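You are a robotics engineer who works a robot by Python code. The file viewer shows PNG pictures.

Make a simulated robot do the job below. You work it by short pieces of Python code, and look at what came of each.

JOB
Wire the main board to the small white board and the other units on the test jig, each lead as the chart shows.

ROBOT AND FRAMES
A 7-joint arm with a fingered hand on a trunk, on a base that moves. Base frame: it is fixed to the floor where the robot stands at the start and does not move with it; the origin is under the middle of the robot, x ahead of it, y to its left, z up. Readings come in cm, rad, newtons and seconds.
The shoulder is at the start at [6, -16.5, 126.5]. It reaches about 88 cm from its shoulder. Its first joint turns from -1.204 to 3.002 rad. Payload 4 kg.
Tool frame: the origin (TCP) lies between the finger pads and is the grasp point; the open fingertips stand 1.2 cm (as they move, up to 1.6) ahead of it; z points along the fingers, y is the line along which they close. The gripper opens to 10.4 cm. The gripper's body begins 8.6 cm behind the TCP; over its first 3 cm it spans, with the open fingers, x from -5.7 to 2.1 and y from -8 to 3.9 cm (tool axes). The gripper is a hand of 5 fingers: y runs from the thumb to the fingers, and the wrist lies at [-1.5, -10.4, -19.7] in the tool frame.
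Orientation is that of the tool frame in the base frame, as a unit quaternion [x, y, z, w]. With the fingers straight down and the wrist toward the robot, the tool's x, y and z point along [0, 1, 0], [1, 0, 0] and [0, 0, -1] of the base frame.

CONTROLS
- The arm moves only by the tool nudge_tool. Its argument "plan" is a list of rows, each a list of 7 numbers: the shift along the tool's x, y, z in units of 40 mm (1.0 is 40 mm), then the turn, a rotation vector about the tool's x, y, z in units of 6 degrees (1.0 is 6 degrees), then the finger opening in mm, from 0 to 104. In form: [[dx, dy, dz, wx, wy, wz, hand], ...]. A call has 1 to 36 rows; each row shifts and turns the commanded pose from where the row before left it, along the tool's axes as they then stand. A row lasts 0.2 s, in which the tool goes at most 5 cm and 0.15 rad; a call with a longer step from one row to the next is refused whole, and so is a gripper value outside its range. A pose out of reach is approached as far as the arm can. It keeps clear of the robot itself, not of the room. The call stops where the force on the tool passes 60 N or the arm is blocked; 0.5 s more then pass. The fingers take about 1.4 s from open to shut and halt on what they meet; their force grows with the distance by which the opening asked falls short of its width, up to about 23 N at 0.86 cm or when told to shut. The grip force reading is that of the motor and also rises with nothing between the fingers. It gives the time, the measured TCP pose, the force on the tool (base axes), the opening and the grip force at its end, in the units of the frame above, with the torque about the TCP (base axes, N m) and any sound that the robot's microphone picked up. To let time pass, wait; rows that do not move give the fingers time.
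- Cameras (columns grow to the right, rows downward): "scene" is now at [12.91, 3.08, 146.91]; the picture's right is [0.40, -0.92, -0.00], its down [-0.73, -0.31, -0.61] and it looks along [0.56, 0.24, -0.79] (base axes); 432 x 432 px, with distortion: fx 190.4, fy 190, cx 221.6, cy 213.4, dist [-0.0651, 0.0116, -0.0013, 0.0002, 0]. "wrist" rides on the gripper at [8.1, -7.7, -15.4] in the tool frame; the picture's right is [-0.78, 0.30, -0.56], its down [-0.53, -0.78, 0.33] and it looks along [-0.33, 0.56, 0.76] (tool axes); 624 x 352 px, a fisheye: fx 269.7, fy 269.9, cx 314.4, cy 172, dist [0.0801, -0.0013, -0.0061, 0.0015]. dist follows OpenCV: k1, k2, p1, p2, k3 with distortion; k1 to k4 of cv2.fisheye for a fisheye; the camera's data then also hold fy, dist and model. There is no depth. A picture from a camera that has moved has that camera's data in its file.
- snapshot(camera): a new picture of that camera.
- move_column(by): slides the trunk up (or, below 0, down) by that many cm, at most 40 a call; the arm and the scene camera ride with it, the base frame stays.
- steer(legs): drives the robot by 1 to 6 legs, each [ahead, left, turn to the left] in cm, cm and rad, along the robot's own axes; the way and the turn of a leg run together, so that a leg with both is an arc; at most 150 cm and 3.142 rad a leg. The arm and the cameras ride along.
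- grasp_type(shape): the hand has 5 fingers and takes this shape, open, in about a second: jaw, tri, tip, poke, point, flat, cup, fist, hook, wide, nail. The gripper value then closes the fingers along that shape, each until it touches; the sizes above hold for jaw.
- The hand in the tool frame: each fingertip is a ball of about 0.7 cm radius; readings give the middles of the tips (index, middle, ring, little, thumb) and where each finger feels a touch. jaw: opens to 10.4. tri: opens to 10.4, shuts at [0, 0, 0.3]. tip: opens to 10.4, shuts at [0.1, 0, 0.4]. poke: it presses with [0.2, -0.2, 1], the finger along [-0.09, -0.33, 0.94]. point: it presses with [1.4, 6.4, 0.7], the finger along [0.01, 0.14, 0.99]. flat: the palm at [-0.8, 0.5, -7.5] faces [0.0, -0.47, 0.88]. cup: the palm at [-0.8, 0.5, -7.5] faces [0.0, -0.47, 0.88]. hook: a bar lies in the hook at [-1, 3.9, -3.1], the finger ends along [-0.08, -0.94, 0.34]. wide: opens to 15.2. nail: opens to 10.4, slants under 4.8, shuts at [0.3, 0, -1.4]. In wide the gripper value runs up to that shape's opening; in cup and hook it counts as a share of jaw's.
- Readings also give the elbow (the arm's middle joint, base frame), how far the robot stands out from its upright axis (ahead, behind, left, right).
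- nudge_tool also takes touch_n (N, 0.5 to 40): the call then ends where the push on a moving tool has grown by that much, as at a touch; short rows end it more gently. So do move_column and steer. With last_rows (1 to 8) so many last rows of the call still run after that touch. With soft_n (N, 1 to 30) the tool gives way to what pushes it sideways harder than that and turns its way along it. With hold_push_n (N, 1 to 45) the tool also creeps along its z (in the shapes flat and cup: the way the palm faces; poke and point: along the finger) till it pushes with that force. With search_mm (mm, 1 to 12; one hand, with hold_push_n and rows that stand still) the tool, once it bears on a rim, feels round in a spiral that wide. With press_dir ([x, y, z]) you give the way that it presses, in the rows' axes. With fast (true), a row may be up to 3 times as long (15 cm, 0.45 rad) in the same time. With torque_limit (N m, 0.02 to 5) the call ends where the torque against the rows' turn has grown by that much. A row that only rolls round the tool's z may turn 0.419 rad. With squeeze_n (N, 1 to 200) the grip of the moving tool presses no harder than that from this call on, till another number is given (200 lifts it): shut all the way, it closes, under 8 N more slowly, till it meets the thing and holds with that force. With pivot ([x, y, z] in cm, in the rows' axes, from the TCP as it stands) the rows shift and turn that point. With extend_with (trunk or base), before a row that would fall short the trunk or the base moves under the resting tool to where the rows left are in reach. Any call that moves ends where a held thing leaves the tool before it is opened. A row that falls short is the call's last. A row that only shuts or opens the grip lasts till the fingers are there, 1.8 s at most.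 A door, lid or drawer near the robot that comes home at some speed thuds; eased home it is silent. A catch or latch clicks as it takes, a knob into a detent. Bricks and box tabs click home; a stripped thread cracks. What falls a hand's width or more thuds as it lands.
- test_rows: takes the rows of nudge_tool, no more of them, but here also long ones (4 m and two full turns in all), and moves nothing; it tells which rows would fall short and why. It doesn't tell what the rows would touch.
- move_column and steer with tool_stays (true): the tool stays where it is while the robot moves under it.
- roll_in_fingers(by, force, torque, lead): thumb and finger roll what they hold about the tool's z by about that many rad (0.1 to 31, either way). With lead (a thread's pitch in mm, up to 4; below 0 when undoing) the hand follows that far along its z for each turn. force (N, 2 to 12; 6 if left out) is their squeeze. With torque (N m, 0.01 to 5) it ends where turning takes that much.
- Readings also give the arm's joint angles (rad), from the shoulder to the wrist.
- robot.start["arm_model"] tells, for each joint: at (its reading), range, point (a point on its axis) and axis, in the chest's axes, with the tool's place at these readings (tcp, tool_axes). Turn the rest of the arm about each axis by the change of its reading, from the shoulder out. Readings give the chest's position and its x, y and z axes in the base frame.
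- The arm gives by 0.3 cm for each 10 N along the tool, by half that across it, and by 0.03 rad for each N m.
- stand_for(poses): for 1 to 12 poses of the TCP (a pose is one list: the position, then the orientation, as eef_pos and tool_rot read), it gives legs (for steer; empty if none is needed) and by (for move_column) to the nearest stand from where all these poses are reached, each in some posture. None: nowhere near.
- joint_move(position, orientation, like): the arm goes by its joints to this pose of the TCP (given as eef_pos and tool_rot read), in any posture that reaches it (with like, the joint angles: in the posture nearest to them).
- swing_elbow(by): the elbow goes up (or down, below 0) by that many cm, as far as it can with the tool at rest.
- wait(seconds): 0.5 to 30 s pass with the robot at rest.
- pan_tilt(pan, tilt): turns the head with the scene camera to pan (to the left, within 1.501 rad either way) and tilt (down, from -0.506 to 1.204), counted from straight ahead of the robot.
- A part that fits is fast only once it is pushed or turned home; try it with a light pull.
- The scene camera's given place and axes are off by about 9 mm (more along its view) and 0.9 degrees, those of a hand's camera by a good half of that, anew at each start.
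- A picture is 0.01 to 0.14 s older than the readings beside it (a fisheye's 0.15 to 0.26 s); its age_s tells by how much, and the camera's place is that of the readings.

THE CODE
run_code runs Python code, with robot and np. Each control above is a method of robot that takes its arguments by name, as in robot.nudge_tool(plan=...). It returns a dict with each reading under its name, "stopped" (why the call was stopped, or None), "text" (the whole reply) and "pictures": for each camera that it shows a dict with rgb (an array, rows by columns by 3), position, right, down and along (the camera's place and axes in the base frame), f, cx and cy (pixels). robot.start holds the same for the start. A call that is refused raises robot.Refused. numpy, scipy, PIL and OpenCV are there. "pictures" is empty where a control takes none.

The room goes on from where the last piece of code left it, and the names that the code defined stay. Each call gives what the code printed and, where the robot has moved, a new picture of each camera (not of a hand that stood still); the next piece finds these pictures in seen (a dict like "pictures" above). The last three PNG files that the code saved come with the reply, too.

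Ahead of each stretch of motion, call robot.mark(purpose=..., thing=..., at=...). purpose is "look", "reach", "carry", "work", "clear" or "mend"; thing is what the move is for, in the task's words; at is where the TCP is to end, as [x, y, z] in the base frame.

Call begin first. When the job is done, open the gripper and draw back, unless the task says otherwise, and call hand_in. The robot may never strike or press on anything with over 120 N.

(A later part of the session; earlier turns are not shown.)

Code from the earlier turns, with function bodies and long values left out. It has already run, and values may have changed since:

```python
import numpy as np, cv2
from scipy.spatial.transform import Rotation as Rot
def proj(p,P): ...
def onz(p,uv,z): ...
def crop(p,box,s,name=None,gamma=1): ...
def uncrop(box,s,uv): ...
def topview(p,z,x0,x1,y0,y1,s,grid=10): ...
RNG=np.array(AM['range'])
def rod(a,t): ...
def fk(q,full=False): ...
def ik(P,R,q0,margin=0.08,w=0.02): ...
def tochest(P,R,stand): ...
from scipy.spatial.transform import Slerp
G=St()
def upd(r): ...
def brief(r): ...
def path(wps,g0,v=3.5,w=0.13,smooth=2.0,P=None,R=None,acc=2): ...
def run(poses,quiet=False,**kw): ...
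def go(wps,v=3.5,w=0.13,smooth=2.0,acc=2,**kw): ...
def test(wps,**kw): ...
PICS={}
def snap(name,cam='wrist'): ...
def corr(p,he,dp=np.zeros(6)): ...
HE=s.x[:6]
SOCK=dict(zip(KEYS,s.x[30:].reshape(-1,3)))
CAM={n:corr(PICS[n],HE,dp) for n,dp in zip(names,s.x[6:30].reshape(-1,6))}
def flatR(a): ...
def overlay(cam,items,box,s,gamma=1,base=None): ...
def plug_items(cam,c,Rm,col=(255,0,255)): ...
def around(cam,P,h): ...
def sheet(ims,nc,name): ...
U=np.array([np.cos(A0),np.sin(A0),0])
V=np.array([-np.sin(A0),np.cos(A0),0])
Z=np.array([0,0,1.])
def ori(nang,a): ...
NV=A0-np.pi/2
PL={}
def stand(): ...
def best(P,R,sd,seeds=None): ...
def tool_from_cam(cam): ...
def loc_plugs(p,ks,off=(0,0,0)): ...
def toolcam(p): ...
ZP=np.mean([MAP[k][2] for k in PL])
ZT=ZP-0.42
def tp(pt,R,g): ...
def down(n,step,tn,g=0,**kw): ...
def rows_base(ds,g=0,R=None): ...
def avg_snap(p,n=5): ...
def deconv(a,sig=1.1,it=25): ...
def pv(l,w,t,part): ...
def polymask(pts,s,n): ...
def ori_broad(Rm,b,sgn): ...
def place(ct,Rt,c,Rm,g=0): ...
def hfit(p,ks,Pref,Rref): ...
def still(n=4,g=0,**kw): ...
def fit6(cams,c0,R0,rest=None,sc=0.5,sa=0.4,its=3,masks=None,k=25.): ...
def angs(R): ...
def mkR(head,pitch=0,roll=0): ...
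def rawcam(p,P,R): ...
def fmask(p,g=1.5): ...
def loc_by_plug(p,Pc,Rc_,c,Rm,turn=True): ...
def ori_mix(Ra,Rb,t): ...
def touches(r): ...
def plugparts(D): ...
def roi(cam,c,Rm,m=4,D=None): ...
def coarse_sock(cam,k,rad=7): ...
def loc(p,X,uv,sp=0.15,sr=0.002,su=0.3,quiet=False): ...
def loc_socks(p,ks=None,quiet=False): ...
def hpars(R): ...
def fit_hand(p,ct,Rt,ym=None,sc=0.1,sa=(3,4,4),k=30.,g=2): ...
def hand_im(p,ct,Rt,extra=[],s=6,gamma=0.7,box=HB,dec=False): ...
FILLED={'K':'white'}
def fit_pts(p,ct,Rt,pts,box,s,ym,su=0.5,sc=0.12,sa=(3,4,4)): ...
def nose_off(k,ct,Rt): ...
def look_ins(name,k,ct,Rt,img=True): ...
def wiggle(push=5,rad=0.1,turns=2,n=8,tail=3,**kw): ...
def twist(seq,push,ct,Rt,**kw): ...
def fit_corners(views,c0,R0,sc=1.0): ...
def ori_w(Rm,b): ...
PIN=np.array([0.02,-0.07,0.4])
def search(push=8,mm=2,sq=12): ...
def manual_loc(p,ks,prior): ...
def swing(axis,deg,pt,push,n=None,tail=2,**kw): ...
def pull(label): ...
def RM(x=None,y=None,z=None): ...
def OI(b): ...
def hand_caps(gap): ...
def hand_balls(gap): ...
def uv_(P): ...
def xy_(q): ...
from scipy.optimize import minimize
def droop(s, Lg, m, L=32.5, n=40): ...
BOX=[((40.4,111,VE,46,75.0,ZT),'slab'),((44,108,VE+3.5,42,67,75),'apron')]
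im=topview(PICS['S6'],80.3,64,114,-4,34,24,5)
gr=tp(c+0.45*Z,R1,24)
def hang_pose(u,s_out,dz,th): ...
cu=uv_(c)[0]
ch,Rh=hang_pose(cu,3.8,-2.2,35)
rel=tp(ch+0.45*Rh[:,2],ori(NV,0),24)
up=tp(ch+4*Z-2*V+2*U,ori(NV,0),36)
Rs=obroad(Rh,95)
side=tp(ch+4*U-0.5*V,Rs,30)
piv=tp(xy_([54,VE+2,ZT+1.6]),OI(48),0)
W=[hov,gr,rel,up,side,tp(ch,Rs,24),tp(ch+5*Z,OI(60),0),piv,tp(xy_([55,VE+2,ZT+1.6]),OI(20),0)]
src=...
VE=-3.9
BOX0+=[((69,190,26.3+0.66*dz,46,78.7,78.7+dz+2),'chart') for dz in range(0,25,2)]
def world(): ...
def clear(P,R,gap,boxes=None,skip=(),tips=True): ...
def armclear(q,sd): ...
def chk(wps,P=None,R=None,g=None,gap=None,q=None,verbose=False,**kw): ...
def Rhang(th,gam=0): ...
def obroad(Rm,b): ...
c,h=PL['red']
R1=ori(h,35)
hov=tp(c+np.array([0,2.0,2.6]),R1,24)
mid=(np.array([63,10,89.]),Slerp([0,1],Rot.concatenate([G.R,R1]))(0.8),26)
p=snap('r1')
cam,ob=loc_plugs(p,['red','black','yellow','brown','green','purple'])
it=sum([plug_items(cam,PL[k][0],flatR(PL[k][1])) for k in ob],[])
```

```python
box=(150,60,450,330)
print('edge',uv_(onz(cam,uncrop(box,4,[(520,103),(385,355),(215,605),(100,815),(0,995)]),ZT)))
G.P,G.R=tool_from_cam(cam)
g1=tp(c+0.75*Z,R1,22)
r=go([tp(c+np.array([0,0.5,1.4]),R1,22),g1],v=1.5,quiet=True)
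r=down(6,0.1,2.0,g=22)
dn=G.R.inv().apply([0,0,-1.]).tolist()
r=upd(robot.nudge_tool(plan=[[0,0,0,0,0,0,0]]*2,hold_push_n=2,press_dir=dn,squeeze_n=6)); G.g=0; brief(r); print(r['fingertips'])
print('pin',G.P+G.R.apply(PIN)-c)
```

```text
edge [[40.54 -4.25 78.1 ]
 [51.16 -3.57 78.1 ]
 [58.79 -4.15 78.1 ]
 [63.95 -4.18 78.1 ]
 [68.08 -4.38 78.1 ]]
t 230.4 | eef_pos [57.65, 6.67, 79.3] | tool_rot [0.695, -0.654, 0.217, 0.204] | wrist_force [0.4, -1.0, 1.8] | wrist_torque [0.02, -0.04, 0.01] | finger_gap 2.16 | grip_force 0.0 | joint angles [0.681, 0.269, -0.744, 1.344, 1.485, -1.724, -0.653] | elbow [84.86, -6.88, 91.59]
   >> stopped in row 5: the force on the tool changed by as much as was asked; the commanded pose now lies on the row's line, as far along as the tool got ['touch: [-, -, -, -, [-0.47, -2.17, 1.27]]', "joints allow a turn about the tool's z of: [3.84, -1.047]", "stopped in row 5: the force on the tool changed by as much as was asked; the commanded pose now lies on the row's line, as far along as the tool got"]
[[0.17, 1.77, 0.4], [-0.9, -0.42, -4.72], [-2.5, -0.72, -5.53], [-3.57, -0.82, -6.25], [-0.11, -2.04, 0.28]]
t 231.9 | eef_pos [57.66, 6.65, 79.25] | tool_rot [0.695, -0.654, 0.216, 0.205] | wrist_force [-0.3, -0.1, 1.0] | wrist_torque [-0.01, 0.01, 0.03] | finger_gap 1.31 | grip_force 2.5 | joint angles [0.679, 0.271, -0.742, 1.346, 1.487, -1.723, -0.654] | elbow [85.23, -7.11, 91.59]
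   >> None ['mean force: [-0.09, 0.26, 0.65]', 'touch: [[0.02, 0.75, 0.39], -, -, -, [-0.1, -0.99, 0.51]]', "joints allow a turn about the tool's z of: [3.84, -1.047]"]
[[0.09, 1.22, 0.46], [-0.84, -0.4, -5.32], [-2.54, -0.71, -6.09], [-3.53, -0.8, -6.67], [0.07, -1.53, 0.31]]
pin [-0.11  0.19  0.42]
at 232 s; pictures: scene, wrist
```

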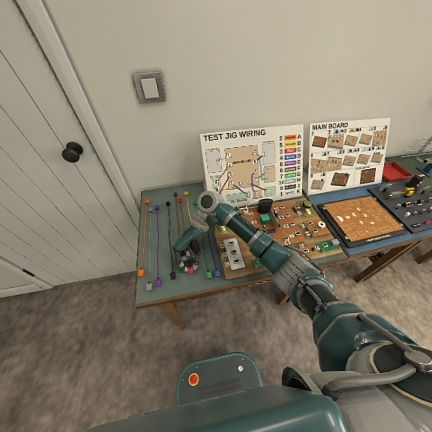

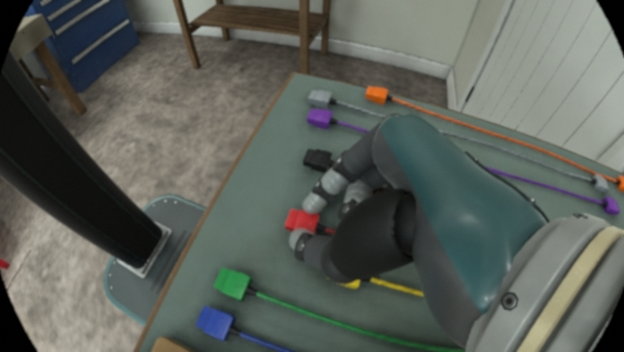

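```python
VE=-4.2; BOX0[0]=((40.4,190,VE,46,75.0,ZT),'slab')
cu=uv_(c)[0]
ct=G.R.inv().apply(c-G.P); Rt=G.R.inv().as_matrix()@flatR(h)
ch=xy_([cu,VE-4.1,ZP-1.3]); Rh=Rhang(28)
w1=place(ct,Rt,c-2*V+0.7*Z,flatR(h)); w2=place(ct,Rt,xy_([cu,VE-1.5,ZP+0.6]),Rhang(10)); w3=place(ct,Rt,ch,Rh)
chk([w1,w2,w3],gap=14,v=2.5)
robot.mark(purpose="carry",thing="red lead, near plug, to the bench edge for a broad grip",at=w3[0].tolist())
ps=path([w1,w2,w3],0,v=2.5)+[(w3[0],w3[1],24)]
r=run(ps); print(r['fingertips'])
p=snap('r2'); crop(p,(230,150,390,290),6,'a.png',gamma=0.8)
```

```text
rows 9 clear [0.12, 0.44, 0.61, 0.61, 0.54, 1.3, 2.15, 2.48, 2.49] min (0.12, 'slab', [0.0, -1.5, 0.4]) arm (5.1, 'keys') ik 0.0 margin 0.28 q [ 0.3   0.54 -0.78  2.15  1.07 -1.43 -0.54]
t 235.8 | eef_pos [58.23, -5.72, 77.95] | tool_rot [0.723, -0.688, 0.042, 0.041] | wrist_force [-0.5, 0.8, -0.2] | wrist_torque [0.01, 0.0, 0.03] | finger_gap 2.33 | grip_force 0.0 | joint angles [0.3, 0.545, -0.799, 2.159, 1.066, -1.412, -0.525] | elbow [94.0, -18.81, 88.41]
   >> None ["joints allow a turn about the tool's z of: [2.269, -3.316]"]
   err [-0.01 -0.19 -0.13] [-0.07  0.08 -0.16]
[[-0.03, 1.94, 0.38], [-0.94, -0.39, -4.65], [-2.5, -0.72, -5.52], [-3.74, -0.82, -6.29], [0.04, -1.95, 0.29]]
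at 236 s; pictures: scene, wrist, a.png
```

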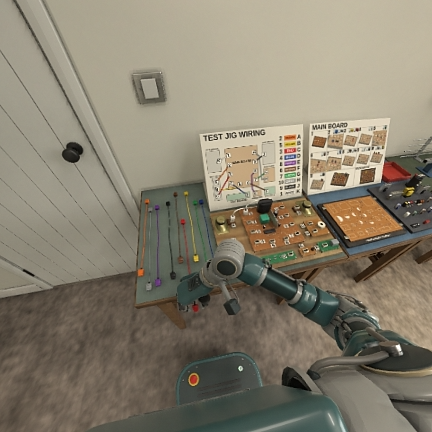

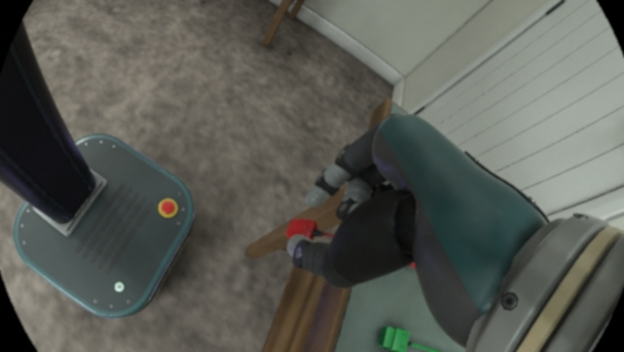

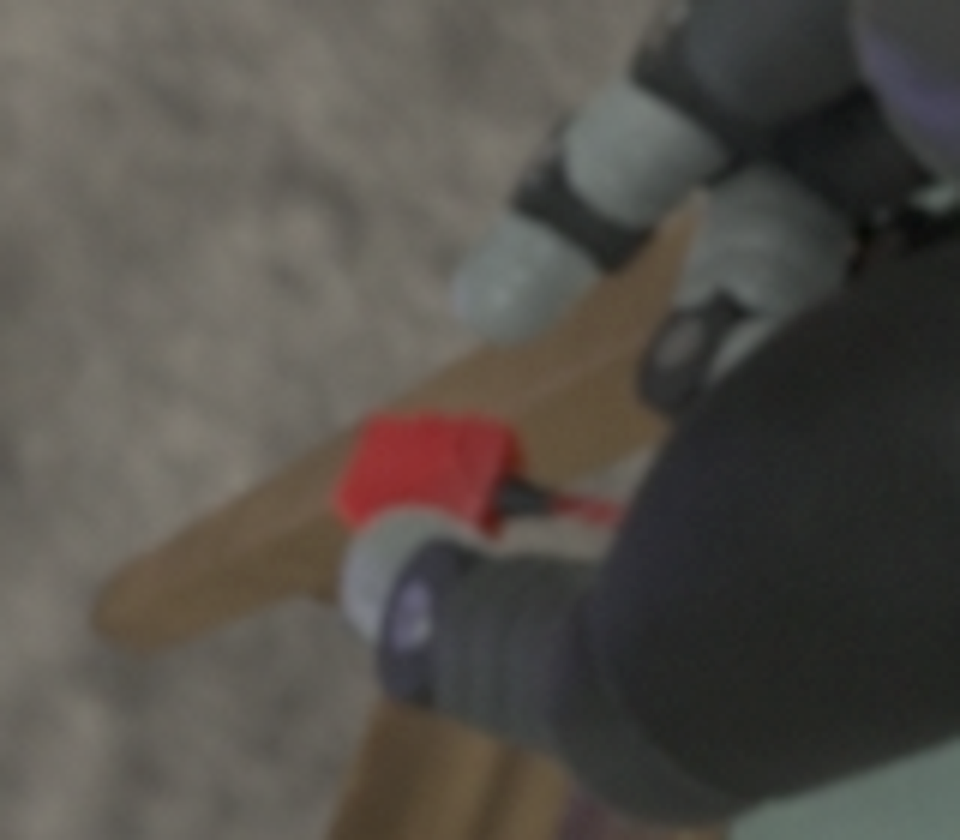

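```python
p=snap('r2'); cam=corr(p,HE); CAM['r2']=cam
res=[]
for th,out,dz in [(40,3.8,-2.2),(55,3.4,-3.0)]:
    c2,R2,e=fit6([cam],xy_([cu,VE-out,ZP+dz]),Rhang(th),sc=0.5,sa=0.3,masks=[fmask(p)]); print(uv_(c2),angs(R2),e); res.append((c2,R2))
edge=lambda v,z:[((255,255,0),proj(cam,xy_([u,v,z]))) for u in np.arange(42,72,2.)]
sheet([overlay(cam,plug_items(cam,*x),(272,204,332,254),8,0.7) for x in res],2,'a.png')
overlay(cam,edge(VE,ZT)+edge(VE,ZT-3.2),(200,80,440,352),4,0.6).save('b.png')
```

```text
[57.97 -7.78 75.78] [-88.6  46.8   4.2] 4.125479598460614
[57.87 -7.69 75.53] [-87.6  45.7   5.5] 4.097272992910501
at 236 s; pictures: a.png, b.png
```

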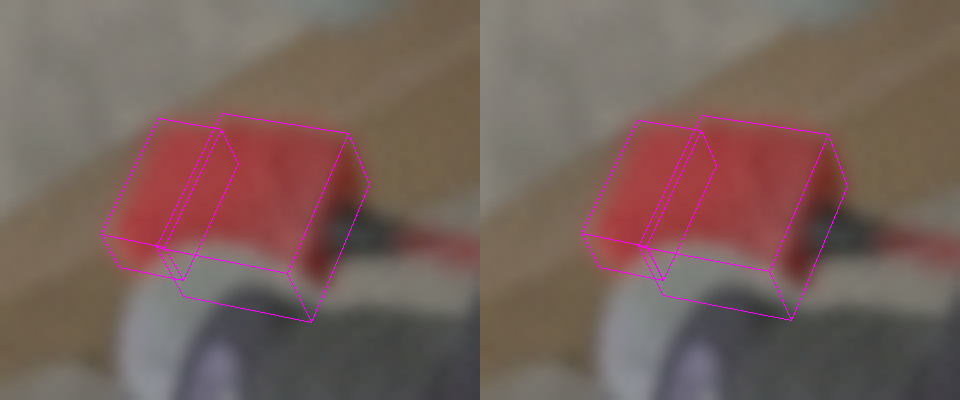

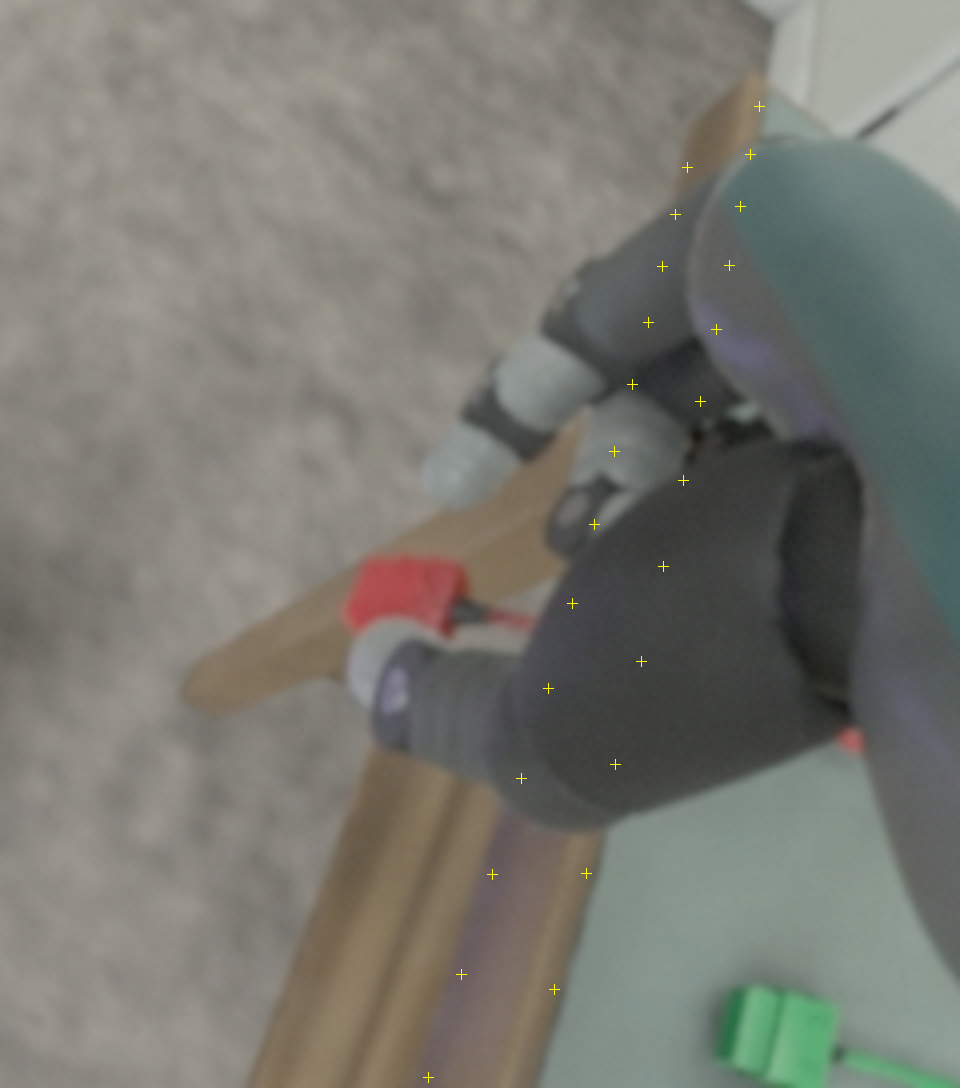

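```python
c2,R2=res[0]; R2=Rhang(46)
for b in (85,90,95,100,105): print(b,clear(*tp(c2,obroad(R2,b),20)))
Rs=obroad(R2,100)
print(np.degrees((Rs*G.R.inv()).as_rotvec()))
sl=Slerp([0,1],Rot.concatenate([G.R,Rs]))
zt=Rs.apply([0,0,1.]); xt=Rs.apply([1.,0,0])
W=[(G.P+2.5*Z+0.5*U,G.R,24),tp(c2+5*Z+4*U-2*V,sl(0.5),24),tp(c2-3.0*zt-1.5*xt,Rs,24)]
chk(W,verbose=True); print(test(W))
```

```text
85 (-0.94, 'slab', [1.2, 2.9, -7.2])
90 (-0.34, 'slab', [1.2, 2.9, -7.2])
95 (0.32, 'slab', [1.2, 2.9, -7.2])
100 (0.93, 'slab', [0.6, 3.3, -3.4])
105 (1.26, 'slab', [0.6, 3.3, -3.4])
[-104.52   40.79  -99.88]
[58.4 -5.7 78.8] (3.23, 'slab', [-2.7, 2.4, -3.6]) (11.5, 'keys') [ 0.31  0.55 -0.79  2.17  1.09 -1.42 -0.52] 0.0
[58.8 -5.7 79.9] (3.72, 'slab', [0.0, -2.0, 0.4]) (11.8, 'keys') [ 0.31  0.56 -0.75  2.18  1.13 -1.43 -0.48] 0.0
[59.2 -5.8 80.5] (4.05, 'slab', [0.0, 2.0, 0.4]) (11.6, 'keys') [ 0.28  0.58 -0.7   2.17  1.19 -1.42 -0.43] 0.0
[59.6 -5.9 80.6] (4.06, 'slab', [0.0, 2.0, 0.4]) (11.2, 'keys') [ 0.24  0.59 -0.65  2.15  1.25 -1.39 -0.38] 0.0
[60.  -6.  80.6] (4.0, 'slab', [-2.7, 2.4, -3.6]) (10.4, 'keys') [ 0.2   0.6  -0.6   2.13  1.31 -1.36 -0.33] 0.0
[60.4 -6.1 80.7] (3.67, 'slab', [-2.7, 2.4, -3.6]) (9.6, 'keys') [ 0.15  0.61 -0.55  2.11  1.36 -1.33 -0.29] 0.0
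[60.7 -6.1 80.7] (3.16, 'slab', [-4.4, 1.6, -4.7]) (8.9, 'keys') [ 0.11  0.63 -0.51  2.09  1.41 -1.3  -0.24] 0.0
[61.1 -6.2 80.8] (2.58, 'slab', [-4.4, 1.6, -4.7]) (7.8, 'keys') [ 0.06  0.63 -0.46  2.08  1.46 -1.27 -0.19] 0.0
[61.5 -6.3 80.8] (1.99, 'slab', [-4.4, 1.6, -4.7]) (6.8, 'keys') [ 0.    0.64 -0.42  2.06  1.5  -1.24 -0.14] 0.0
[61.9 -6.4 80.9] (1.4, 'slab', [-4.4, 1.6, -4.7]) (6.0, 'keys') [-0.05  0.64 -0.37  2.05  1.54 -1.2  -0.09] 0.0
[62.2 -6.5 80.9] (0.81, 'slab', [-4.4, 1.6, -4.7]) (5.5, 'keys') [-0.11  0.65 -0.33  2.04  1.58 -1.17 -0.04] 0.0
[62.5 -6.5 80.7] (-0.09, 'plate', [-4.2, 2.0, -8.0]) (5.0, 'keys') [-0.16  0.64 -0.3   2.03  1.61 -1.13  0.01] 0.0
[62.5 -6.5 80.2] (-0.77, 'plate', [-4.2, 2.0, -8.0]) (4.5, 'keyb') [-0.21  0.63 -0.27  2.01  1.64 -1.09  0.06] 0.0
[62.3 -6.5 79.5] (-1.83, 'slab', [-4.2, 2.0, -8.0]) (4.1, 'slab') [-0.26  0.6  -0.25  1.99  1.66 -1.05  0.11] 0.0
[62.2 -6.5 78.9] (-1.35, 'slab', [-4.2, 2.0, -8.0]) (3.7, 'slab') [-0.31  0.58 -0.24  1.98  1.67 -1.    0.16] 0.0
[62.1 -6.5 78.2] (-1.0, 'slab', [-1.6, 2.0, -8.0]) (3.8, 'slab') [-0.36  0.56 -0.22  1.96  1.68 -0.96  0.21] 0.0
[62.  -6.4 77.5] (-0.92, 'slab', [0.8, 2.0, -8.0]) (4.4, 'slab') [-0.4   0.53 -0.21  1.95  1.69 -0.91  0.27] 0.0
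[61.9 -6.4 76.9] (-0.75, 'slab', [1.2, 2.9, -7.2]) (5.4, 'slab') [-0.44  0.51 -0.2   1.94  1.69 -0.86  0.33] 0.0
[61.8 -6.4 76.2] (-0.22, 'slab', [1.2, 2.9, -7.2]) (6.6, 'slab') [-0.48  0.48 -0.2   1.93  1.69 -0.81  0.4 ] 0.0
[61.6 -6.4 75.6] (0.46, 'slab', [1.2, 2.9, -7.2]) (7.9, 'slab') [-0.52  0.45 -0.2   1.93  1.69 -0.76  0.48] 0.0
[61.5 -6.3 74.9] (1.65, 'slab', [1.2, 2.9, -7.2]) (9.3, 'slab') [-0.55  0.43 -0.2   1.93  1.67 -0.71  0.56] 0.0
[61.4 -6.3 74.4] (2.64, 'slab', [1.0, 3.1, -5.9]) (10.3, 'slab') [-0.58  0.41 -0.2   1.93  1.66 -0.66  0.63] 0.0
[61.4 -6.3 74.2] (2.93, 'slab', [0.6, 3.4, -3.4]) (10.6, 'slab') [-0.59  0.4  -0.2   1.93  1.65 -0.65  0.65] 0.0
rows 23 clear [3.23, 3.72, 4.05, 4.06, 4.0, 3.67, 3.16, 2.58, 1.99, 1.4, 0.81, -0.09, -0.77, -1.83, -1.35, -1.0, -0.92, -0.75, -0.22, 0.46, 1.65, 2.64, 2.93] min (-1.83, 'slab', [-4.2, 2.0, -8.0]) arm (3.7, 'slab') ik 0.0 margin 0.33 q [-0.59  0.4  -0.2   1.93  1.65 -0.65  0.65]
every row is in reach
fingertips at the last pose, as now bent (base frame): [[61.0, -4.8, 73.0], [66.0, -7.4, 73.3], [66.5, -8.8, 72.3], [67.1, -9.8, 71.4], [61.2, -7.6, 75.7]]
at 236 s; pictures: scene, wrist
```

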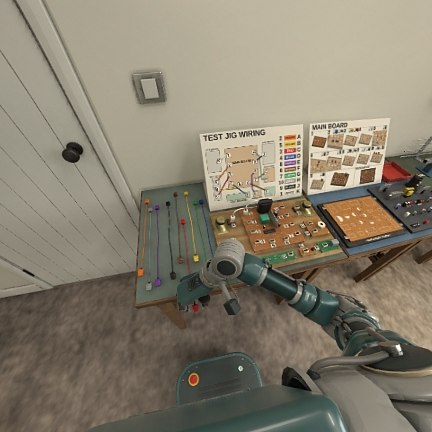

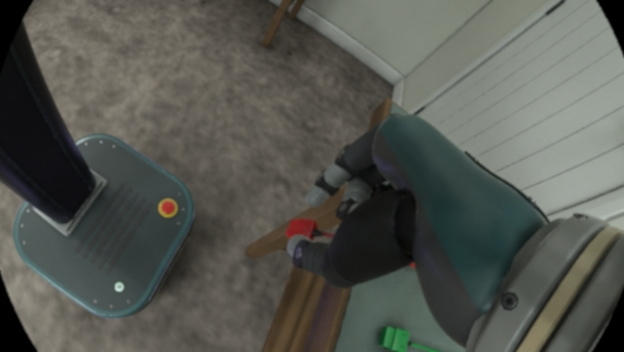

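```python
Rm_=Slerp([0,1],Rot.concatenate([sl(0.5),OI(45)]))(0.45)
W=[(G.P+2.5*Z+0.5*U-0.5*V,Slerp([0,1],Rot.concatenate([G.R,Rm_]))(0.12),24),tp(c2+4*Z+4*U-3.5*V,Rm_,24),tp(c2-3.0*zt-1.5*xt,Rs,24)]
chk(W,w=0.145,smooth=4); t=test(W); print(t)
ps=path(W,G.g,w=0.145,smooth=4)
if min(clear(p_,r_,24)[0] for p_,r_,g_ in ps)>1.5 and t.startswith('every'):
    robot.mark(purpose="reach",thing="red lead, near plug, by its broad faces",at=tp(c2,Rs,0)[0].tolist())
    r=run(ps)
    p=snap('r3'); cam=corr(p,HE); CAM['r3']=cam
    overlay(cam,plug_items(cam,c2,R2),(230,150,390,290),6,0.7).save('a.png')
```

```text
rows 21 clear [2.86, 3.83, 3.88, 4.02, 3.77, 3.32, 2.73, 2.21, 1.87, 1.71, 1.34, 0.75, 0.75, 1.1, 0.75, 0.44, 0.64, 0.95, 1.73, 2.65, 2.93] min (0.44, 'slab', [1.2, 2.9, -7.2]) arm (8.3, 'slab') ik 0.0 margin 0.27 q [-0.6   0.31 -0.13  1.93  1.58 -0.74  0.66]
every row is in reach
fingertips at the last pose, as now bent (base frame): [[61.0, -4.8, 73.0], [66.0, -7.4, 73.3], [66.5, -8.8, 72.3], [67.1, -9.8, 71.4], [61.2, -7.6, 75.7]]
at 236 s; pictures: scene, wrist
```

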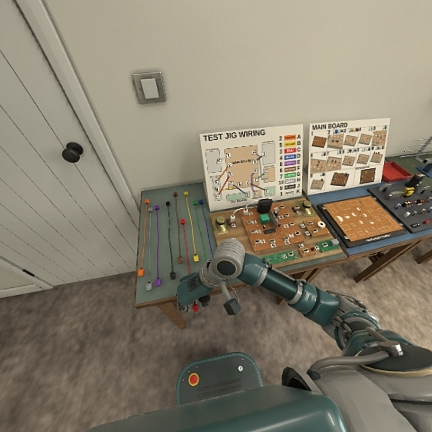

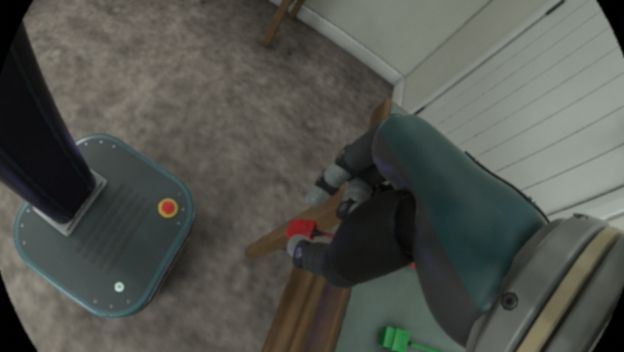

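```python
W=[(G.P+2.5*Z+0.5*U-0.8*V,Slerp([0,1],Rot.concatenate([G.R,Rm_]))(0.12),24),tp(c2+3.5*Z+4*U-5.8*V,Rm_,24),tp(c2-3.0*zt-1.5*xt,Rs,24)]
chk(W,w=0.145,smooth=4); t=test(W); print(t)
ps=path(W,G.g,w=0.145,smooth=4)
if min(clear(p_,r_,24)[0] for p_,r_,g_ in ps)>1.4 and t.startswith('every'):
    robot.mark(purpose="reach",thing="red lead, near plug, by its broad faces",at=tp(c2,Rs,0)[0].tolist())
    r=run(ps)
    p=snap('r3'); cam=corr(p,HE); CAM['r3']=cam
    overlay(cam,plug_items(cam,c2,R2),(230,150,390,290),6,0.7).save('a.png')
```

```text
rows 21 clear [2.88, 3.87, 3.94, 4.09, 3.74, 3.2, 2.79, 2.63, 2.74, 2.65, 2.35, 2.36, 2.56, 2.54, 1.93, 1.5, 1.44, 1.48, 1.99, 2.71, 2.93] min (1.44, 'slab', [1.2, 2.9, -7.2]) arm (9.2, 'slab') ik 0.0 margin 0.24 q [-0.6   0.33 -0.14  1.93  1.6  -0.72  0.66]
every row is in reach
fingertips at the last pose, as now bent (base frame): [[61.0, -4.8, 73.0], [66.0, -7.4, 73.3], [66.5, -8.8, 72.3], [67.1, -9.8, 71.4], [61.2, -7.6, 75.7]]
t 241.0 | eef_pos [61.43, -6.31, 74.37] | tool_rot [-0.27, -0.604, 0.257, 0.704] | wrist_force [0.2, -0.1, -0.6] | wrist_torque [-0.01, 0.01, 0.02] | finger_gap 2.33 | grip_force 0.0 | joint angles [-0.595, 0.344, -0.154, 1.936, 1.597, -0.714, 0.66] | elbow [88.95, -45.0, 88.65]
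   >> None ["joints allow a turn about the tool's z of: [3.142, -3.142]"]
   err [ 0.01 -0.01  0.14] [ 0.29 -0.07  0.22]
at 241 s; pictures: scene, wrist, a.png
```

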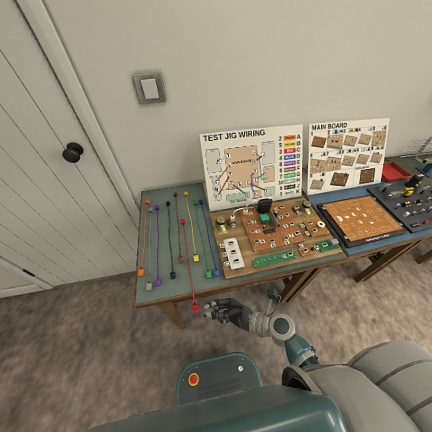

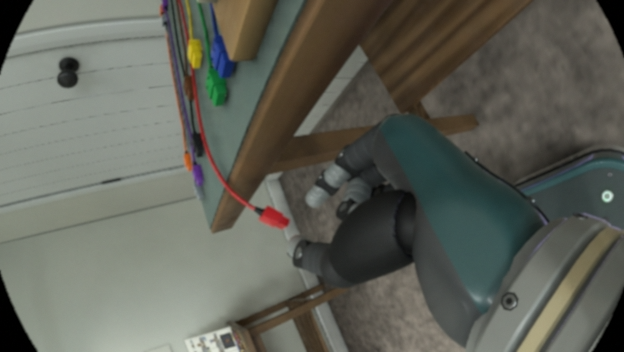

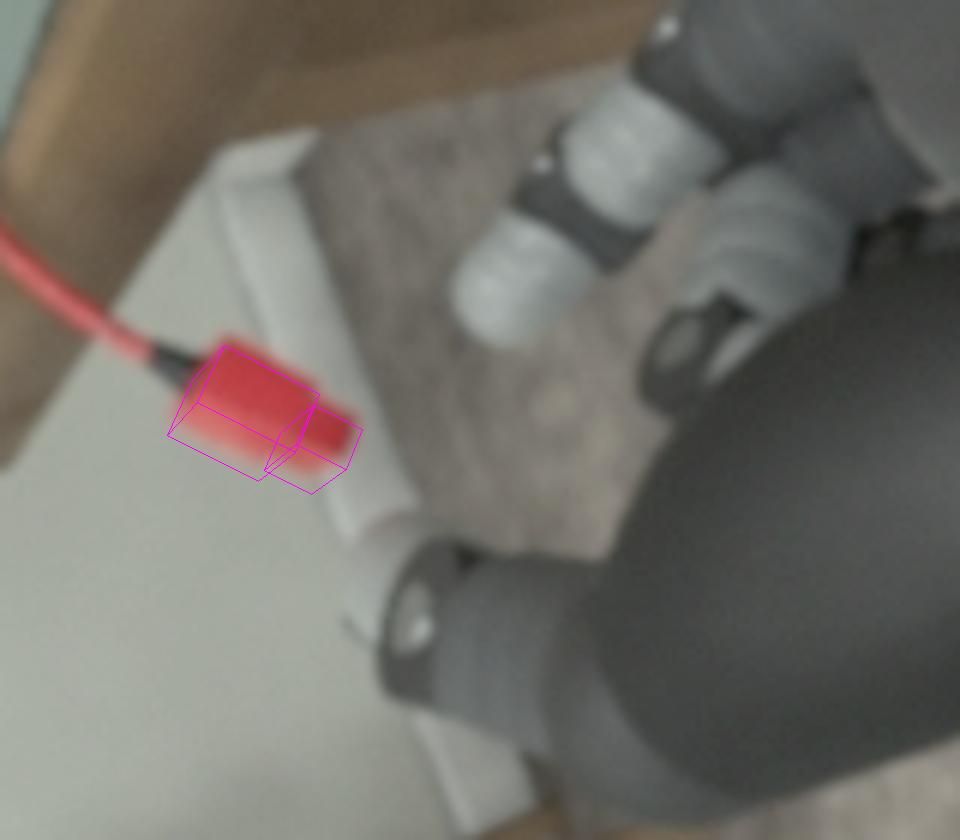

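```python
c3,R3,e=fit6([CAM['r2'],cam],c2,R2,sc=0.5,sa=0.2,masks=[fmask(PICS['r2']),fmask(p)]); print(uv_(c3),angs(R3),e)
def edge(cam,v,z,col=(255,255,0)): return [(col,proj(cam,xy_([u,v,z]))) for u in np.arange(40.4,76,2.)]
overlay(cam,edge(cam,VE,ZT)+edge(cam,VE,ZT-3.2,(0,255,255))+edge(cam,VE,ZT-5,(255,0,255))+edge(cam,VE+3.5,67,(0,255,0)),(150,0,500,260),3.5,0.6).save('b.png')
sheet([overlay(cm,plug_items(cm,c3,R3),around(cm,c3,28),8,0.7) for cm in (CAM['r2'],cam)],2,'a.png')
```

```text
[57.92 -7.62 75.66] [-90.4  45.9  -1.3] 5.513499601604085
at 241 s; pictures: b.png, a.png
```

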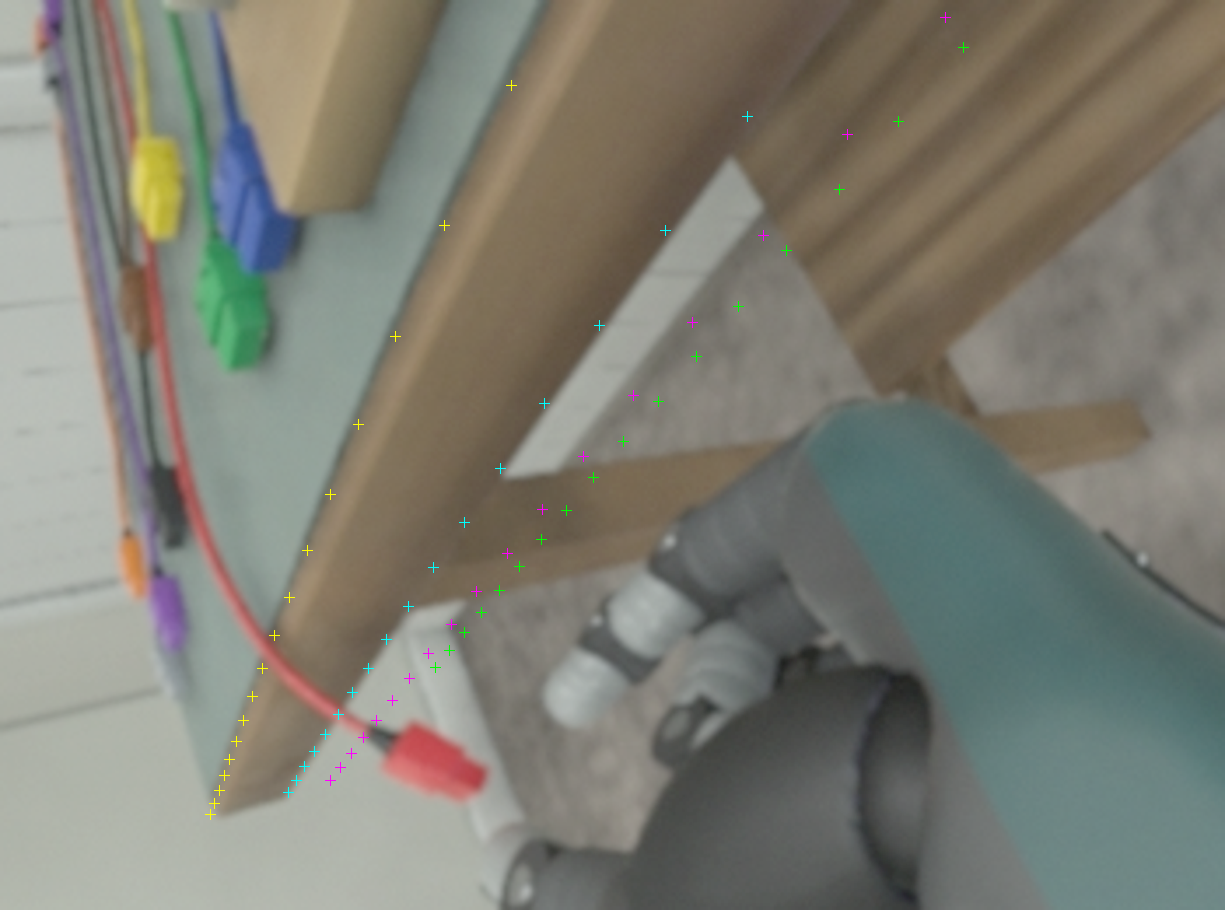

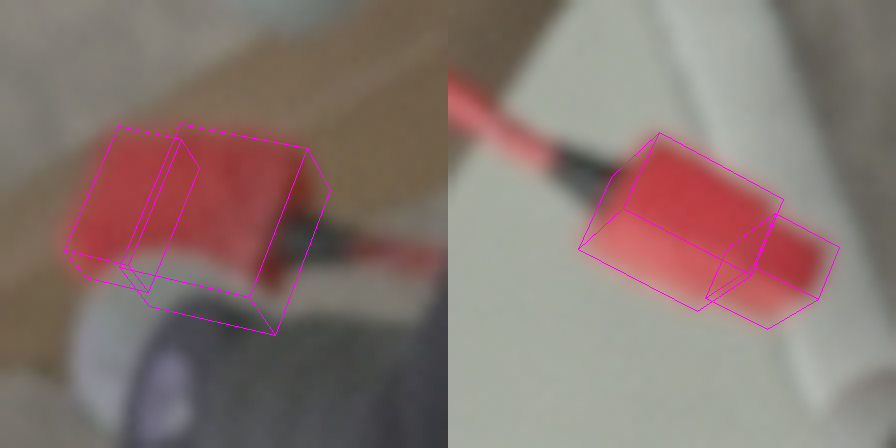

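```python
BOX0[0]=((40.4,190,VE,46,74.9,ZT),'slab'); BOX0[1]=((43.5,50,VE+3,6,0,75),'leg1'); BOX0.append(((101,122,VE+3,6,0,75),'leg2'))
c4,R4,e=fit6([cam],c3,R3,sc=0.1,sa=0.05,masks=[fmask(p)]); print(uv_(c4),angs(R4),e)
R4=Rhang(46,2)
Rs=obroad(R4,97); zt=Rs.apply([0,0,1.]); tgt=c4-0.12*R4[:,0]
W=[tp(tgt-1.6*zt+0.1*R4[:,0],Rs,22),tp(tgt,Rs,19)]
chk(W,v=1.2)
r=go(W,v=1.2,touch_n=4)
p=snap('r4'); cam=corr(p,HE); CAM['r4']=cam
c5,R5,e=fit6([cam],c4,R4,sc=0.1,sa=0.05,masks=[fmask(p)]); print(uv_(c5),angs(R5),e); print('in tool',G.R.inv().apply(c5-G.P),G.R.inv().apply(c4-G.P))
overlay(cam,plug_items(cam,c5,R5),(260,180,350,260),8,0.7).save('a.png')
```

```text
[57.98 -7.58 75.72] [-91.   45.3  -1.1] 5.400808212040566
rows 6 clear [2.52, 1.9, 1.23, 0.72, 0.54, 0.5] min (0.5, 'slab', [1.1, 3.0, -6.6]) arm (9.0, 'slab') ik 0.0 margin 0.52 q [-0.55  0.32 -0.22  2.    1.38 -0.68  0.86]
t 243.0 | eef_pos [58.76, -4.54, 75.64] | tool_rot [-0.279, -0.614, 0.253, 0.693] | wrist_force [-0.2, -0.2, 0.4] | wrist_torque [-0.01, 0.01, 0.03] | finger_gap 2.03 | grip_force 0.2 | joint angles [-0.543, 0.328, -0.225, 1.995, 1.379, -0.667, 0.869] | elbow [88.36, -43.86, 87.74]
   >> None ["joints allow a turn about the tool's z of: [2.967, -3.316]"]
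   err [ 0.1   0.22 -0.07] [-0.27  0.13 -0.17]
[57.73 -7.78 75.78] [-97.5  45.   -4.6] 8.719543920557085
in tool [-0.34 -0.47  0.69] [-0.22 -0.28  0.47]
at 243 s; pictures: scene, wrist, a.png
```

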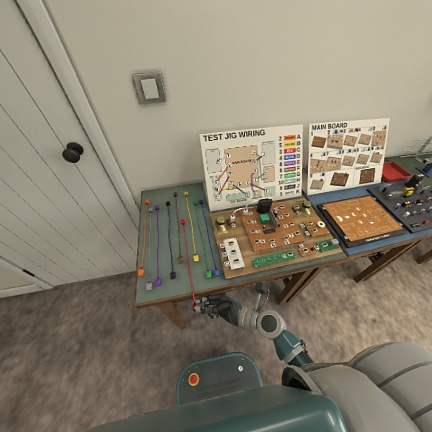

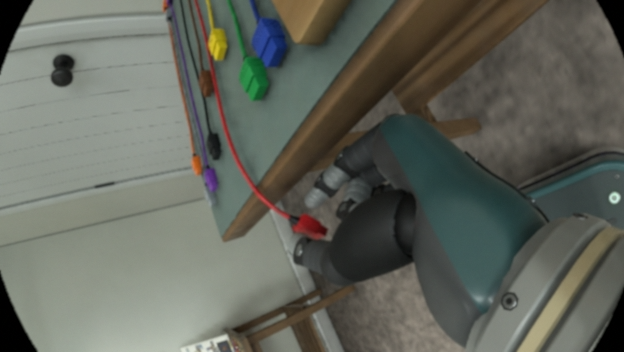

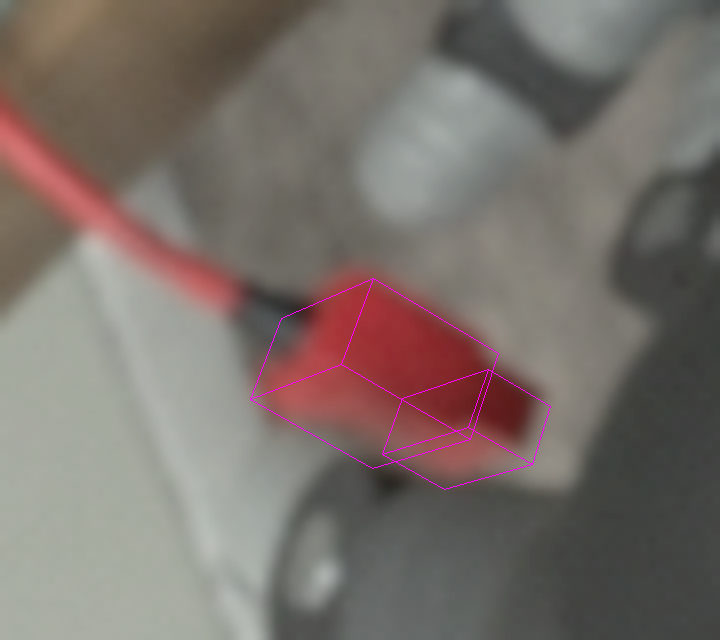

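```python
r=upd(robot.nudge_tool(plan=[[-0.15/4,-0.2/4,0.15/4,0,0,0,19],[0,0,0,0,0,0,0]],squeeze_n=6)); G.g=0; brief(r); print(r['fingertips'])
p=snap('r5'); tips=np.array(r['fingertips']); ym=(tips[0,1]+tips[4,1])/2+0.05
ct=np.array([-0.1,ym,0.42]); Rt=G.R.inv().as_matrix()@R4
tc=toolcam(p); c6,R6,e=fit6([tc],ct,Rt,sc=0.1,sa=0.07,masks=[fmask(p,2.5)]); print(c6,R6,e)
sheet([overlay(tc,plug_items(tc,c6,R6),(272,192,344,256),8,0.7),crop(deconv(avg_snap(p,3),it=10),(272,192,344,256),8,gamma=0.7)],2,'a.png')
```

```text
t 244.3 | eef_pos [58.44, -4.96, 75.56] | tool_rot [-0.279, -0.614, 0.253, 0.693] | wrist_force [0.2, 0.0, -0.3] | wrist_torque [-0.01, 0.0, -0.01] | finger_gap 0.49 | grip_force 6.1 | joint angles [-0.55, 0.326, -0.227, 2.0, 1.374, -0.663, 0.869] | elbow [88.17, -43.84, 87.93]
   >> None ['touch: [[0.15, 0.28, 0.41], -, -, -, [0.07, -0.69, 0.25]]', "joints allow a turn about the tool's z of: [2.967, -3.316]"]
[[0.18, 0.68, 0.44], [-0.94, -0.39, -4.91], [-2.5, -0.68, -5.62], [-3.58, -0.79, -6.39], [-0.02, -1.32, 0.38]]
[-0.08 -0.31  0.4 ] [[-1.    0.09  0.02]
 [-0.01  0.11 -0.99]
 [-0.09 -0.99 -0.11]] 4.7963953202037395
at 244 s; pictures: scene, wrist, a.png
```

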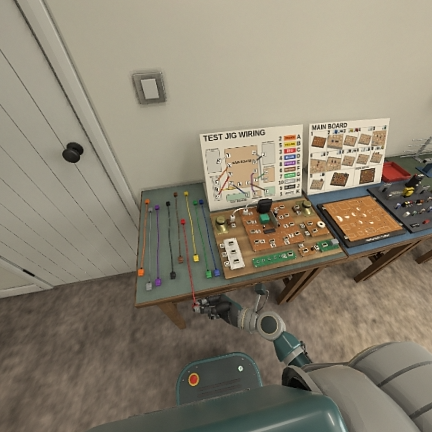

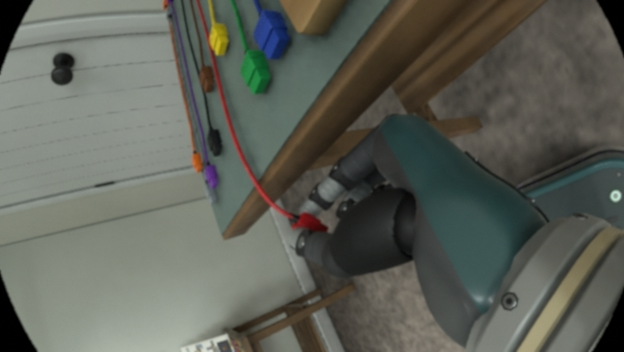

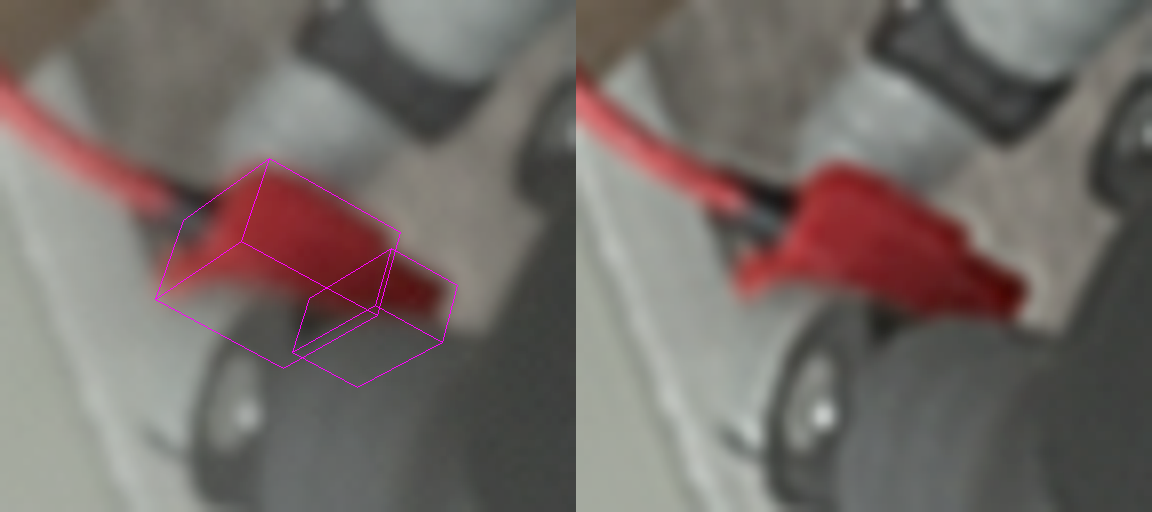

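```python
ct,Rt=c6.copy(),R6.copy()
def pinch_pt():
    t=np.array(G.r['fingertips']); return (t[0]+t[4])/2+np.array([0,0.05,0])
def lowcorner(ct,Rt,R):
    X=np.array([ct+Rt@pv(1,a,b_,'n') for a in (-1,1) for b_ in (0,)]); return X[R.apply(X)[:,2].argmin()]
Rp=OI(48); K=lowcorner(ct,Rt,Rp); Kw=xy_([55.5,-2.6,ZT])
sl=Slerp([0,1],Rot.concatenate([G.R,Rp]))
W=[(G.P-1.5*V+3*Z,sl(0.35),0),(Kw-2.5*V+2*Z-Rp.apply(K),sl(0.9),0),(Kw+0.6*Z-Rp.apply(K),Rp,0)]
chk(W,v=2.5,gap=7); t=test(W); print(t)
ps=path(W,0,v=2.5)
if min(clear(p_,r_,7)[0] for p_,r_,g_ in ps)>0.45 and t.startswith('every'):
    robot.mark(purpose="work",thing="red lead, near plug: stand it upright in the pinch",at=W[-1][0].tolist())
    r=run(ps)
    r=down(9,0.12,2.0); print('corner',uv_(G.P+G.R.apply(K)))
    p=snap('r6'); tc=toolcam(p); overlay(tc,plug_items(tc,ct,Rt),(272,192,344,256),8,0.7).save('a.png')
```

```text
rows 12 clear [0.57, 0.44, 0.56, 0.66, 0.59, 0.19, 0.4, 0.52, 1.09, 1.63, 1.5, 1.22] min (0.19, 'slab', [-0.9, 3.2, -3.2]) arm (9.3, 'slab') ik 0.0 margin 0.2 q [-0.27  0.29 -0.4   2.26  0.47 -0.92  0.73]
every row is in reach
fingertips at the last pose, as now bent (base frame): [[54.8, 1.1, 80.4], [59.5, 0.2, 83.2], [61.2, 0.0, 82.5], [62.5, 0.0, 82.2], [55.1, -0.9, 80.3]]
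at 244 s; pictures: scene, wrist
```

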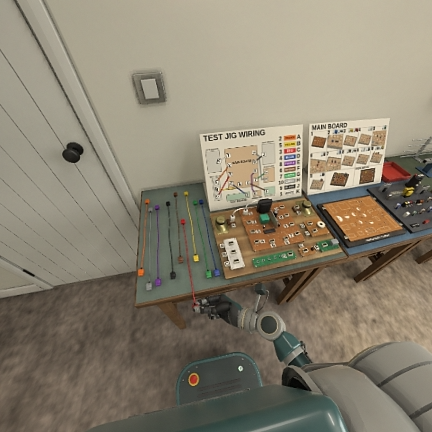

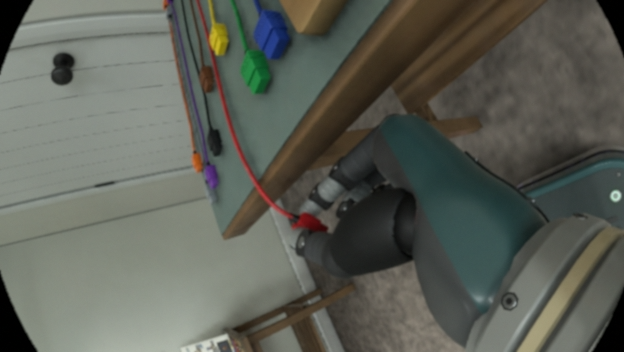

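```python
W=[(G.P-1.6*V+3.5*Z,sl(0.2),0),(Kw-2.5*V+2.8*Z-Rp.apply(K),sl(0.8),0),(Kw+0.6*Z-Rp.apply(K),Rp,0)]
chk(W,v=2.5,gap=7); t=test(W); print(t)
ps=path(W,0,v=2.5)
if min(clear(p_,r_,7)[0] for p_,r_,g_ in ps)>0.45 and t.startswith('every'):
    robot.mark(purpose="work",thing="red lead, near plug: stand it upright in the pinch",at=W[-1][0].tolist())
    r=run(ps)
    r=down(9,0.12,2.0); print('corner',uv_(G.P+G.R.apply(K)))
    p=snap('r6'); tc=toolcam(p); overlay(tc,plug_items(tc,ct,Rt),(272,192,344,256),8,0.7).save('a.png')
```

```text
rows 11 clear [0.56, 0.81, 0.82, 0.8, 0.44, 0.55, 0.99, 1.64, 1.81, 1.48, 1.22] min (0.44, 'slab', [-0.9, 3.2, -3.2]) arm (9.5, 'slab') ik 0.0 margin 0.19 q [-0.27  0.31 -0.42  2.26  0.46 -0.91  0.75]
every row is in reach
fingertips at the last pose, as now bent (base frame): [[54.8, 1.1, 80.4], [59.5, 0.3, 83.2], [61.2, 0.0, 82.5], [62.4, 0.0, 82.2], [55.1, -0.8, 80.3]]
at 244 s; pictures: scene, wrist
```

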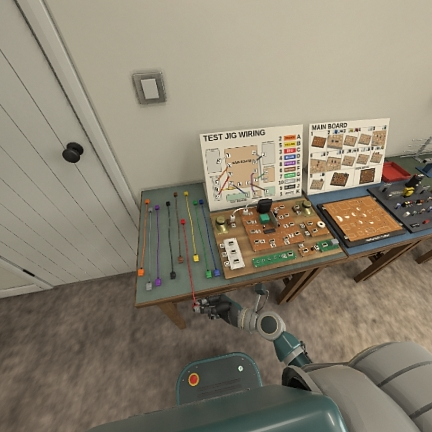

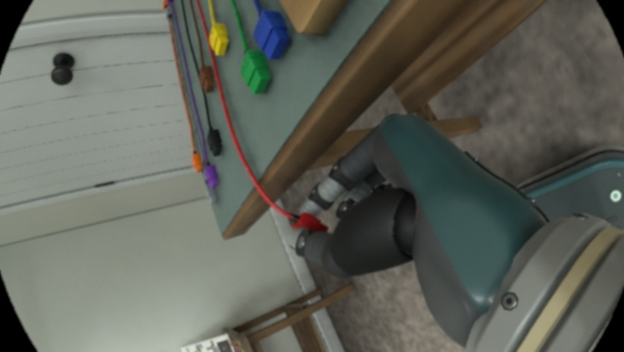

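```python
W=[(G.P-2.0*V+3.6*Z,sl(0.2),0),(Kw-2.8*V+2.8*Z-Rp.apply(K),sl(0.8),0),(Kw+0.6*Z-Rp.apply(K),Rp,0)]
chk(W,v=2.5,gap=7)
ps=path(W,0,v=2.5)
robot.mark(purpose="work",thing="red lead, near plug: stand it upright in the pinch",at=W[-1][0].tolist())
r=run(ps)
r=down(9,0.12,2.0); print('corner',uv_(G.P+G.R.apply(K)))
p=snap('r6'); tc=toolcam(p); overlay(tc,plug_items(tc,ct,Rt),(272,192,344,256),8,0.7).save('a.png')
```

```text
rows 11 clear [0.61, 1.03, 1.17, 1.13, 0.7, 0.86, 1.18, 1.65, 1.81, 1.48, 1.22] min (0.61, 'slab', [1.2, 2.9, -7.2]) arm (9.5, 'slab') ik 0.0 margin 0.19 q [-0.27  0.31 -0.42  2.26  0.46 -0.92  0.75]
t 247.0 | eef_pos [55.17, 0.47, 80.64] | tool_rot [-0.023, 0.914, -0.007, -0.405] | wrist_force [-0.6, -0.4, 0.0] | wrist_torque [-0.01, 0.01, 0.0] | finger_gap 0.45 | grip_force 5.6 | joint angles [-0.26, 0.328, -0.433, 2.269, 0.445, -0.908, 0.773] | elbow [87.85, -35.84, 84.57]
   >> None ['touch: [[0.08, 0.28, 0.39], -, -, -, [0.0, -0.7, 0.28]]', "joints allow a turn about the tool's z of: [1.047, -0.698]"]
   err [-0.06  0.07  0.16] [ 0.34 -0.19  0.04]
t 249.6 | eef_pos [55.3, 0.51, 79.64] | tool_rot [-0.022, 0.913, -0.008, -0.406] | wrist_force [-0.2, -0.3, 1.4] | wrist_torque [0.01, 0.0, -0.03] | finger_gap 0.5 | grip_force 6.1 | joint angles [-0.267, 0.335, -0.433, 2.243, 0.456, -0.873, 0.761] | elbow [88.08, -36.02, 84.92]
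   >> stopped in row 9: the force on the tool changed by as much as was asked; the commanded pose now lies on the row's line, as far along as the tool got ['touch: [[0.07, 0.3, 0.37], -, -, -, [-0.07, -0.62, 0.28]]', "joints allow a turn about the tool's z of: [1.047, -0.698]", "stopped in row 9: the force on the tool changed by as much as was asked; the commanded pose now lies on the row's line, as far along as the tool got"]
[[0.12, 0.75, 0.46], [-0.82, -0.17, -5.83], [-2.46, -0.38, -6.54], [-3.71, -0.66, -6.98], [-0.01, -1.22, 0.27]]
corner [55.58 -2.49 77.86]
at 250 s; pictures: scene, wrist, a.png
```

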